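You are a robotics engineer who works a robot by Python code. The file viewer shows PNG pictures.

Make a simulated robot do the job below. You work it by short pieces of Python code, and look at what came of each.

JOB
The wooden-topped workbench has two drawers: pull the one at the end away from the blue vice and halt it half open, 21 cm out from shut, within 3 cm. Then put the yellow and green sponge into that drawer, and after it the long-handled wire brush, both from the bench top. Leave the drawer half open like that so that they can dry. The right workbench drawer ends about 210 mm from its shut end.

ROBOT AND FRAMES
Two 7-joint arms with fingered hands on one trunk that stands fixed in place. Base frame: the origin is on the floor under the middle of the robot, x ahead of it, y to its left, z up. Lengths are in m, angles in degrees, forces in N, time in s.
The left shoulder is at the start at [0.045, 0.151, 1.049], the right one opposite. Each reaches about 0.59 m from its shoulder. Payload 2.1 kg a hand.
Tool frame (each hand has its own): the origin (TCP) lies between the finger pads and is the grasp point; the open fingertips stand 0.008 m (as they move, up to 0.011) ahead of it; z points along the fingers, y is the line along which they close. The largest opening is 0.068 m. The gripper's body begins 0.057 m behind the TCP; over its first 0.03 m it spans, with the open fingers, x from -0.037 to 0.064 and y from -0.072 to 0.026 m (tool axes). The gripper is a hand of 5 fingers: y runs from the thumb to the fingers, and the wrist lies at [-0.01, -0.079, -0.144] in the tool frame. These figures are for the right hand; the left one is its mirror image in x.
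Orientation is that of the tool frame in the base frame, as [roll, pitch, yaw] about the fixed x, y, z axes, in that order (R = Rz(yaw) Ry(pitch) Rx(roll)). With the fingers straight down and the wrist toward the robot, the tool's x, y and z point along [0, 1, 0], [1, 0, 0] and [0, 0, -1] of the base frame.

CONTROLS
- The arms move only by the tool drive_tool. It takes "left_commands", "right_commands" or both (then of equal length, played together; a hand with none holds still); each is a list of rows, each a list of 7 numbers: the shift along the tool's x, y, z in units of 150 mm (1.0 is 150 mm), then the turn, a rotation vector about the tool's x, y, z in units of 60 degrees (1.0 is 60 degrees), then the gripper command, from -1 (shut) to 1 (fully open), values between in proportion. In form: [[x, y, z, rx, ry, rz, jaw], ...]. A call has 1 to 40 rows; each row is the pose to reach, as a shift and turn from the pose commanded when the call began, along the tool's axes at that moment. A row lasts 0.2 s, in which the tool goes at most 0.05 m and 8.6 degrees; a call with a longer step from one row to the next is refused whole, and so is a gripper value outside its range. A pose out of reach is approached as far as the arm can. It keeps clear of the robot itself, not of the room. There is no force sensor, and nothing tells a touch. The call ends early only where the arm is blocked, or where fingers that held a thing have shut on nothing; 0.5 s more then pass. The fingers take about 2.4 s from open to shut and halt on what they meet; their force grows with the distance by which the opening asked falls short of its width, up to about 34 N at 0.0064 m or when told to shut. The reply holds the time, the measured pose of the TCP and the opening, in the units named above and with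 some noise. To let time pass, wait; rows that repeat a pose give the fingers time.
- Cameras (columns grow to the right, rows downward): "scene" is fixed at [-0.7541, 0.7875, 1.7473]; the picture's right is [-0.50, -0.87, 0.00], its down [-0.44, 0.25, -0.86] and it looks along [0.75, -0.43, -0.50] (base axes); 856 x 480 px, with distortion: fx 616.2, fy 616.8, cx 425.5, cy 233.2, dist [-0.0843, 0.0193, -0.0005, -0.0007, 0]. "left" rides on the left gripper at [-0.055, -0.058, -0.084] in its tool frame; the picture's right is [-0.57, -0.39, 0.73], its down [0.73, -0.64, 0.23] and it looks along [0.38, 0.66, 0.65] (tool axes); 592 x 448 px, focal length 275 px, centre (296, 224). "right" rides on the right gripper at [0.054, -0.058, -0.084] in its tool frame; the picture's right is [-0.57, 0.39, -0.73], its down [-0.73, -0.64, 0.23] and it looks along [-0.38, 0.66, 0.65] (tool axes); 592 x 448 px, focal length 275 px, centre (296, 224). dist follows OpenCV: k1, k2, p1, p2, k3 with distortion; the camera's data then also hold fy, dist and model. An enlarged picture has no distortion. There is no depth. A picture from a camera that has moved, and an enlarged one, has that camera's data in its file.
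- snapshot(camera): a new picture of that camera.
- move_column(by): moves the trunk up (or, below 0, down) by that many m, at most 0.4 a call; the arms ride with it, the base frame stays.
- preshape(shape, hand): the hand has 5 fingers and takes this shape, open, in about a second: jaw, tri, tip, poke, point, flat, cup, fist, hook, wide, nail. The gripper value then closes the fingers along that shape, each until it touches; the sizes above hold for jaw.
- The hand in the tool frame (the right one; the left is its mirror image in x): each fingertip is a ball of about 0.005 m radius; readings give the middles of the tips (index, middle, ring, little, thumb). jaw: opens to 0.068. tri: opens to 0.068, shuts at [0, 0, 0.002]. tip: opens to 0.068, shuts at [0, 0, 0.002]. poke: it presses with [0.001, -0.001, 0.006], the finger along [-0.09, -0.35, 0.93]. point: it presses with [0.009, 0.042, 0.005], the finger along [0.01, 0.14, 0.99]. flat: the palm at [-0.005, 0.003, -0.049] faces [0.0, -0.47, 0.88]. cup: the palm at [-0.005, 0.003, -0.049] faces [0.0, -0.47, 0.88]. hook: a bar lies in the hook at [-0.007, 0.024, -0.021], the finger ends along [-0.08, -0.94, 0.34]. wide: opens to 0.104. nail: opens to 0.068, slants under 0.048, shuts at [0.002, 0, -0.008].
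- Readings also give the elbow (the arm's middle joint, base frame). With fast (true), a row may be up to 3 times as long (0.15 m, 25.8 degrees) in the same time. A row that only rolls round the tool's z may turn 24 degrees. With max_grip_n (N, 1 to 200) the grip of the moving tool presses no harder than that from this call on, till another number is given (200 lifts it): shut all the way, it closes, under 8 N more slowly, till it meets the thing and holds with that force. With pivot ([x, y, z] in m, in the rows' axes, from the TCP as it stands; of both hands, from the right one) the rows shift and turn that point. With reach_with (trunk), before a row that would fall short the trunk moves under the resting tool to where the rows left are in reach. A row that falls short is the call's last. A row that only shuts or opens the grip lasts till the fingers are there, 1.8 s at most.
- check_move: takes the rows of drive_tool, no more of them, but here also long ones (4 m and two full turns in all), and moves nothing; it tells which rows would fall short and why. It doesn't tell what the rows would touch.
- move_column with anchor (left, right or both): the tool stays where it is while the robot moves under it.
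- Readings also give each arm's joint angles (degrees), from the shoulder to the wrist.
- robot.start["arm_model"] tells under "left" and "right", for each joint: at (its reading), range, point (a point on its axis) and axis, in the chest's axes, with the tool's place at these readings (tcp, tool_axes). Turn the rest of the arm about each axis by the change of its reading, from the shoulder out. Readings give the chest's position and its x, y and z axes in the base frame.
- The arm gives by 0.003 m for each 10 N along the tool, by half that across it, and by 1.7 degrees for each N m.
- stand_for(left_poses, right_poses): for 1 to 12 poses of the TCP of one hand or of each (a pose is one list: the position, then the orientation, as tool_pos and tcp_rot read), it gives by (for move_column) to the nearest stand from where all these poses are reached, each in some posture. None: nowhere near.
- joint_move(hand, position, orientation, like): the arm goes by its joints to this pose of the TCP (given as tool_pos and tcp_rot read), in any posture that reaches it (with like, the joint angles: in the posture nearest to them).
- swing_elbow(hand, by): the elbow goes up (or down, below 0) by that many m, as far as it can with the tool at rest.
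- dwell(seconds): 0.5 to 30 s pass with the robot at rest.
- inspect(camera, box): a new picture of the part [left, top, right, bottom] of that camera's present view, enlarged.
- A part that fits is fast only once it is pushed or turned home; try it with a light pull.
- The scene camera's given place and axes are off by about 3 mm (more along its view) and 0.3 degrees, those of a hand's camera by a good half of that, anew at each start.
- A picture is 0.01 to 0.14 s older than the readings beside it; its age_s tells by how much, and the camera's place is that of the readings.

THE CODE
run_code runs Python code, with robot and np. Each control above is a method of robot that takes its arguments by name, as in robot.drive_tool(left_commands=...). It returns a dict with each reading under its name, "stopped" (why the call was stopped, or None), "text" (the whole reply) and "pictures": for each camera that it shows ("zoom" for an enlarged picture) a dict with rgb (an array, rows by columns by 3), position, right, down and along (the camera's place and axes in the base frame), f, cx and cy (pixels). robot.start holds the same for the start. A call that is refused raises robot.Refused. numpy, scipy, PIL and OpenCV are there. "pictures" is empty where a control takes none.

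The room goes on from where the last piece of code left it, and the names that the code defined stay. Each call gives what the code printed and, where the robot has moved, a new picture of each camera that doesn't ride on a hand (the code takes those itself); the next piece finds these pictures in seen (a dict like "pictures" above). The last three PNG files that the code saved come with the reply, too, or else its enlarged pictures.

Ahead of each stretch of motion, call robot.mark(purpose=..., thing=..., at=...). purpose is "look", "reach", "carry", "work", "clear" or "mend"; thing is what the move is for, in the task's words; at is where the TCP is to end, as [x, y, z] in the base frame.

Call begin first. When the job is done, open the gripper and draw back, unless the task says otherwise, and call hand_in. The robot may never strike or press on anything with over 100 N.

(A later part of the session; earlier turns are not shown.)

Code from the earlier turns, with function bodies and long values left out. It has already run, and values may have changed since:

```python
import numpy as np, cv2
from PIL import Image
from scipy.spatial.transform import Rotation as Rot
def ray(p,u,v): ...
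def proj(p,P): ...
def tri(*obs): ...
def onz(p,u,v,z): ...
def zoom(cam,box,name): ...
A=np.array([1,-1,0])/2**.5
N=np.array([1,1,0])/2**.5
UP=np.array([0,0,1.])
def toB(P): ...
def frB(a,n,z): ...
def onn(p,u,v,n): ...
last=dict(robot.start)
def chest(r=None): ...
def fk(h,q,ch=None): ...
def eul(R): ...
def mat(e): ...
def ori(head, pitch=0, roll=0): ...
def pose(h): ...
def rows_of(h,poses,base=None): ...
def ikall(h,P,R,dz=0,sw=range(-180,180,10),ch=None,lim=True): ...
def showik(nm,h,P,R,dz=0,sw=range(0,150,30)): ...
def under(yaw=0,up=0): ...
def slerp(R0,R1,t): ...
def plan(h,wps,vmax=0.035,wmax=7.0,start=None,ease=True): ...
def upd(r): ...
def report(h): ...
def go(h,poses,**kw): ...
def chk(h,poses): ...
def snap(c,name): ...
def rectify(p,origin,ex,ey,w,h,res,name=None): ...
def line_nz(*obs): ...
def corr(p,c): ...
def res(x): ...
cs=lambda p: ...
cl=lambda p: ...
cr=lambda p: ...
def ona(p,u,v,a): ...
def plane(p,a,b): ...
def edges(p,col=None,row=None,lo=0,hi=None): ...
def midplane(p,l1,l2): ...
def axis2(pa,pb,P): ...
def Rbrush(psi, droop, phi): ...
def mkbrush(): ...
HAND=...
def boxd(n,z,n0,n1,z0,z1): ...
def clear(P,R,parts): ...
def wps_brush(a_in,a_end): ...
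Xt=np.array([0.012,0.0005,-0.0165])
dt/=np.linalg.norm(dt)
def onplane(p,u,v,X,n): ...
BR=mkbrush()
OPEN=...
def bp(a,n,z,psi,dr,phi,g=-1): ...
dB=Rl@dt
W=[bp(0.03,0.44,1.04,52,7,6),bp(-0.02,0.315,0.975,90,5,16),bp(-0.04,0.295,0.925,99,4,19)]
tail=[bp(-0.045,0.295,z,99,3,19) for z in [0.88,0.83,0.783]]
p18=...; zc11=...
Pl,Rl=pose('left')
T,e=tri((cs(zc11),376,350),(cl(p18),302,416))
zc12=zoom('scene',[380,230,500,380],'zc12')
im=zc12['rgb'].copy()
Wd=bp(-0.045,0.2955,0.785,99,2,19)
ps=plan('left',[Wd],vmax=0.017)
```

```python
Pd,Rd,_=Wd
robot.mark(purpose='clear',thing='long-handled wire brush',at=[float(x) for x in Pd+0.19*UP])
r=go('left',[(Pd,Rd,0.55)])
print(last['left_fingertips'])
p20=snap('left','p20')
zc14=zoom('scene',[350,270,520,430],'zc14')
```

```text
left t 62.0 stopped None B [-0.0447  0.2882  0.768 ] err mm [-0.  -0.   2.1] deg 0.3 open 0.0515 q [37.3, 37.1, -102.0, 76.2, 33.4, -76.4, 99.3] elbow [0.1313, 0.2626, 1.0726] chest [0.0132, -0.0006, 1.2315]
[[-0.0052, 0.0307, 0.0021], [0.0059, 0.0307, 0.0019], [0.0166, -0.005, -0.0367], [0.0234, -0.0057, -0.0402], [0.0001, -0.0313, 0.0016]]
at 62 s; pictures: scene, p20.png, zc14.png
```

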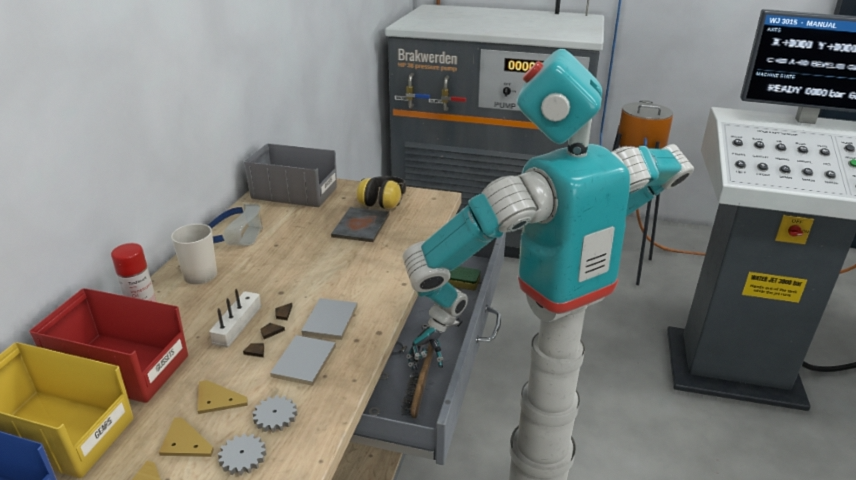

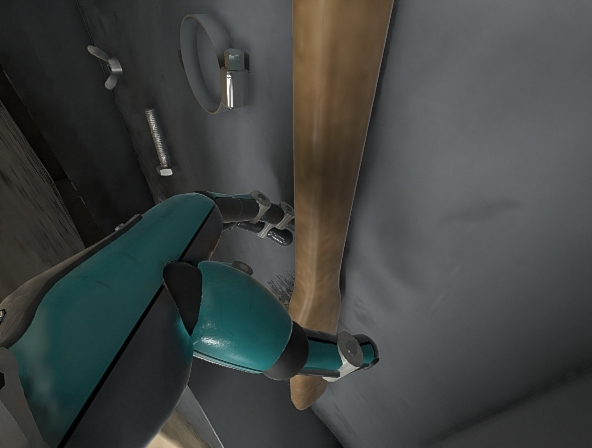

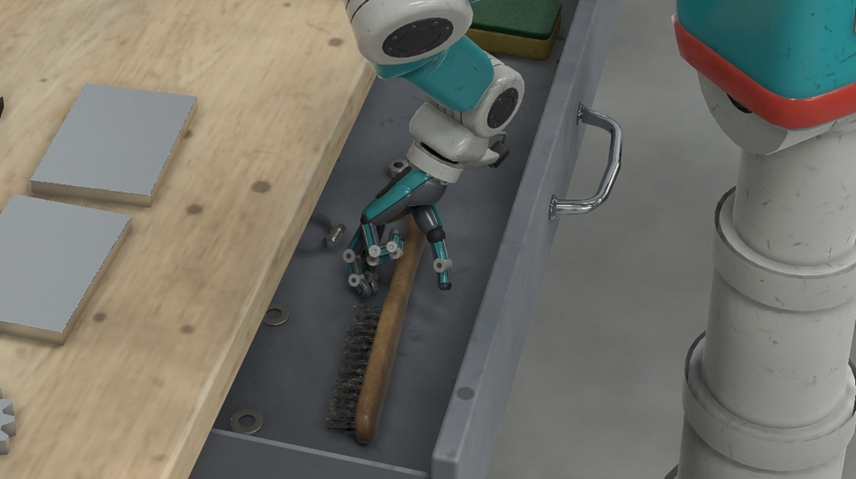

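```python
print('knuckle',toB(onz(cs(zc14),343,256,0.772)))
Rout=Rot.from_euler('z',-15,degrees=True).as_matrix()@Rd
Pout=Pd+0.2*UP-0.008*N+0.02*A
ps=plan('left',[(Pd+0.06*UP-0.005*N,Rd,0.5),(Pd+0.14*UP-0.009*N+0.005*A,Rd,0.6),(Pout,Rout,1.0)],vmax=0.025)
for P,R,g in ps: print(toB(P),clear(P,R,{**HAND,**OPEN}))
if chk('left',ps):
    robot.mark(purpose='clear',thing='long-handled wire brush',at=[float(x) for x in Pout])
    r=go('left',ps)
    p21=snap('left','p21')
    zr2=zoom('right',[280,130,400,220],'zr2')
    zj3=zoom('scene',[340,200,600,440],'zj3')
```

```text
knuckle [-0.0313  0.3433  0.772 ]
[-0.0449  0.2873  0.7755] {'top': (0.026, 'lMCP'), 'front': (0.015, 'cam'), 'floor': (0.01, 'itipO'), 'side': (0.204, 'lPIP')}
[-0.0452  0.2855  0.7947] {'top': (0.019, 'lMCP'), 'front': (0.013, 'cam'), 'floor': (0.029, 'itipO'), 'side': (0.204, 'lPIP')}
[-0.0449  0.2836  0.8188] {'top': (0.021, 'lMCP'), 'front': (0.019, 'cam'), 'floor': (0.053, 'itipO'), 'side': (0.204, 'lPIP')}
[-0.0438  0.2825  0.8428] {'top': (0.02, 'mPIPO'), 'front': (0.038, 'cam'), 'floor': (0.077, 'itipO'), 'side': (0.206, 'lPIP')}
[-0.0425  0.2814  0.8669] {'top': (0.02, 'mPIPO'), 'front': (0.04, 'ttipO'), 'floor': (0.101, 'itipO'), 'side': (0.21, 'mtipO')}
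[-0.0409  0.2801  0.8909] {'top': (0.022, 'mPIPO'), 'front': (0.053, 'ttipO'), 'floor': (0.125, 'itipO'), 'side': (0.214, 'mtipO')}
[-0.0386  0.2788  0.9148] {'top': (0.032, 'mPIPO'), 'front': (0.07, 'ttipO'), 'floor': (0.149, 'itipO'), 'side': (0.222, 'mtipO')}
[-0.0333  0.279   0.9384] {'top': (0.048, 'mtipO'), 'front': (0.091, 'ttipO'), 'floor': (0.173, 'itipO'), 'side': (0.237, 'mtipO')}
[-0.0277  0.2798  0.9568] {'top': (0.059, 'itipO'), 'front': (0.109, 'ttipO'), 'floor': (0.191, 'itipO'), 'side': (0.251, 'mtipO')}
[-0.0247  0.2802  0.9659] {'top': (0.066, 'itipO'), 'front': (0.118, 'ttipO'), 'floor': (0.2, 'itipO'), 'side': (0.257, 'ttipO')}
10 rows: every row is in reach
left t 64.4 stopped None B [-0.0246  0.2814  0.9642] err mm [ 0.1  1.2 -1.7] deg 0.2 open 0.0642 q [61.3, 59.3, -97.8, 137.3, 43.8, -113.7, 94.3] elbow [0.1439, 0.3285, 1.1613] chest [0.0132, -0.0003, 1.2318]
at 64 s; pictures: scene, p21.png, zr2.png, zj3.png
```

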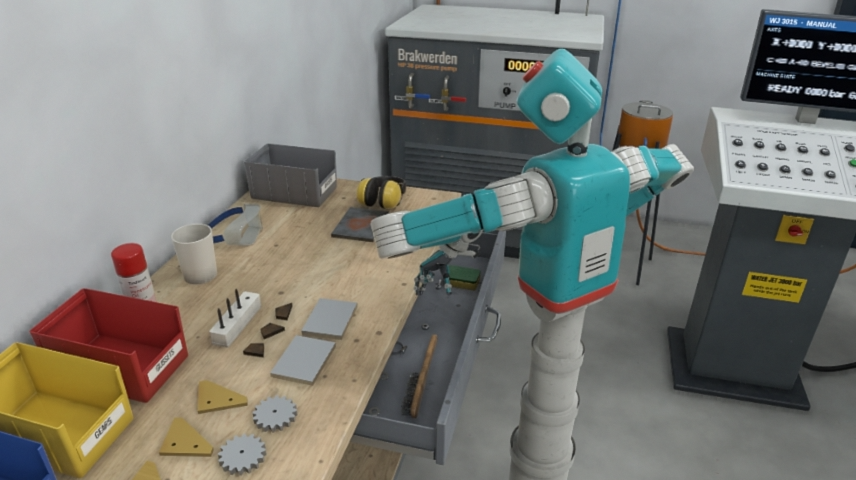

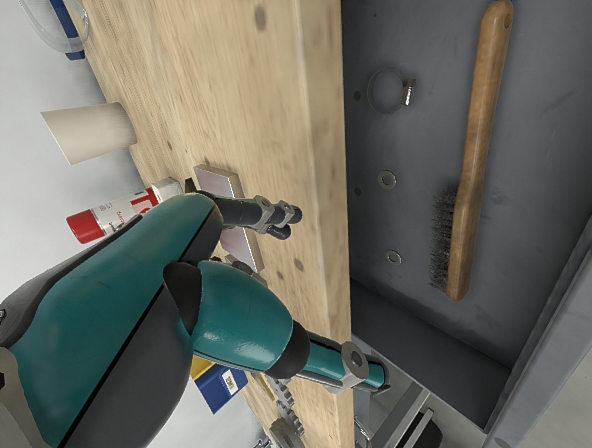

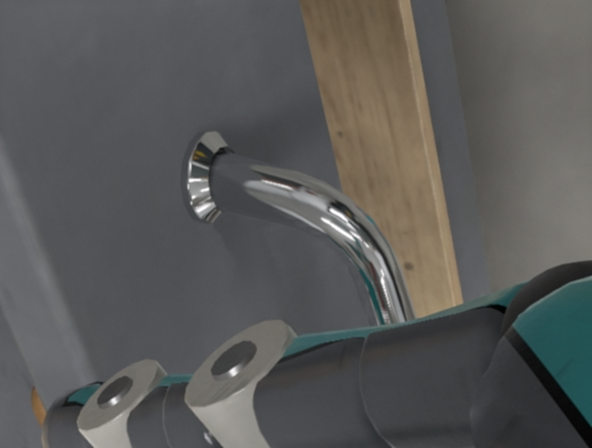

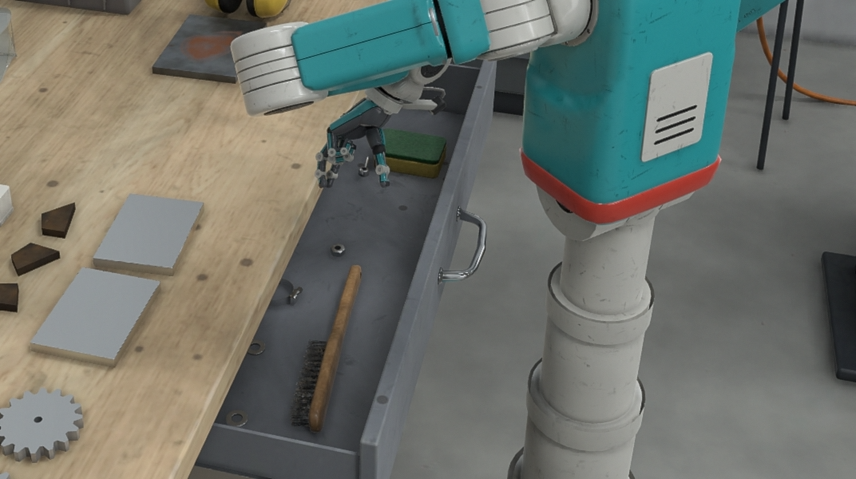

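```python
m=toB(onz(cr(zr2),208,177,0.8004));print('mount now',m,'travel',0.402-m[1])
print('scene bar',toB(onz(cs(zj3),482,240,0.8004)),'was 0.3602')
zv=zoom('right',[270,380,380,447],'zv')
zv2=zoom('left',[220,380,380,447],'zv2')
```

```text
mount now [0.1707 0.1868 0.8004] travel 0.21520000000000003
scene bar [0.1197 0.1518 0.8004] was 0.3602
at 64 s; pictures: zv.png, zv2.png
```

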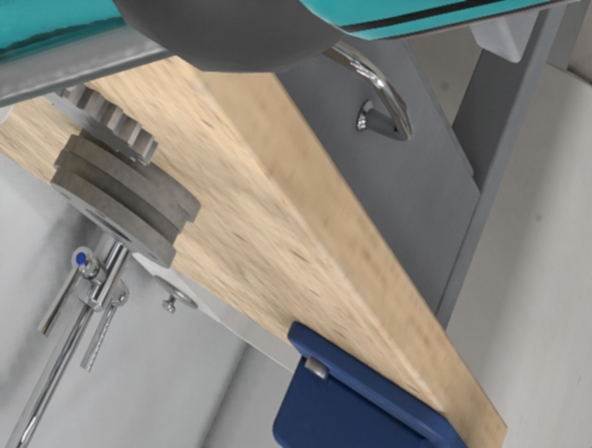

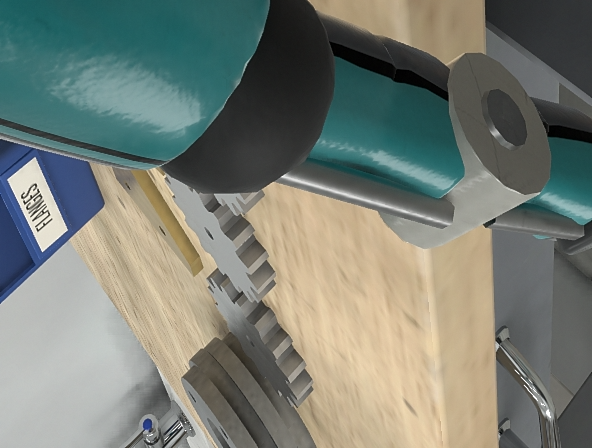

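Request:
hand_in()

```text
Handed in.
```

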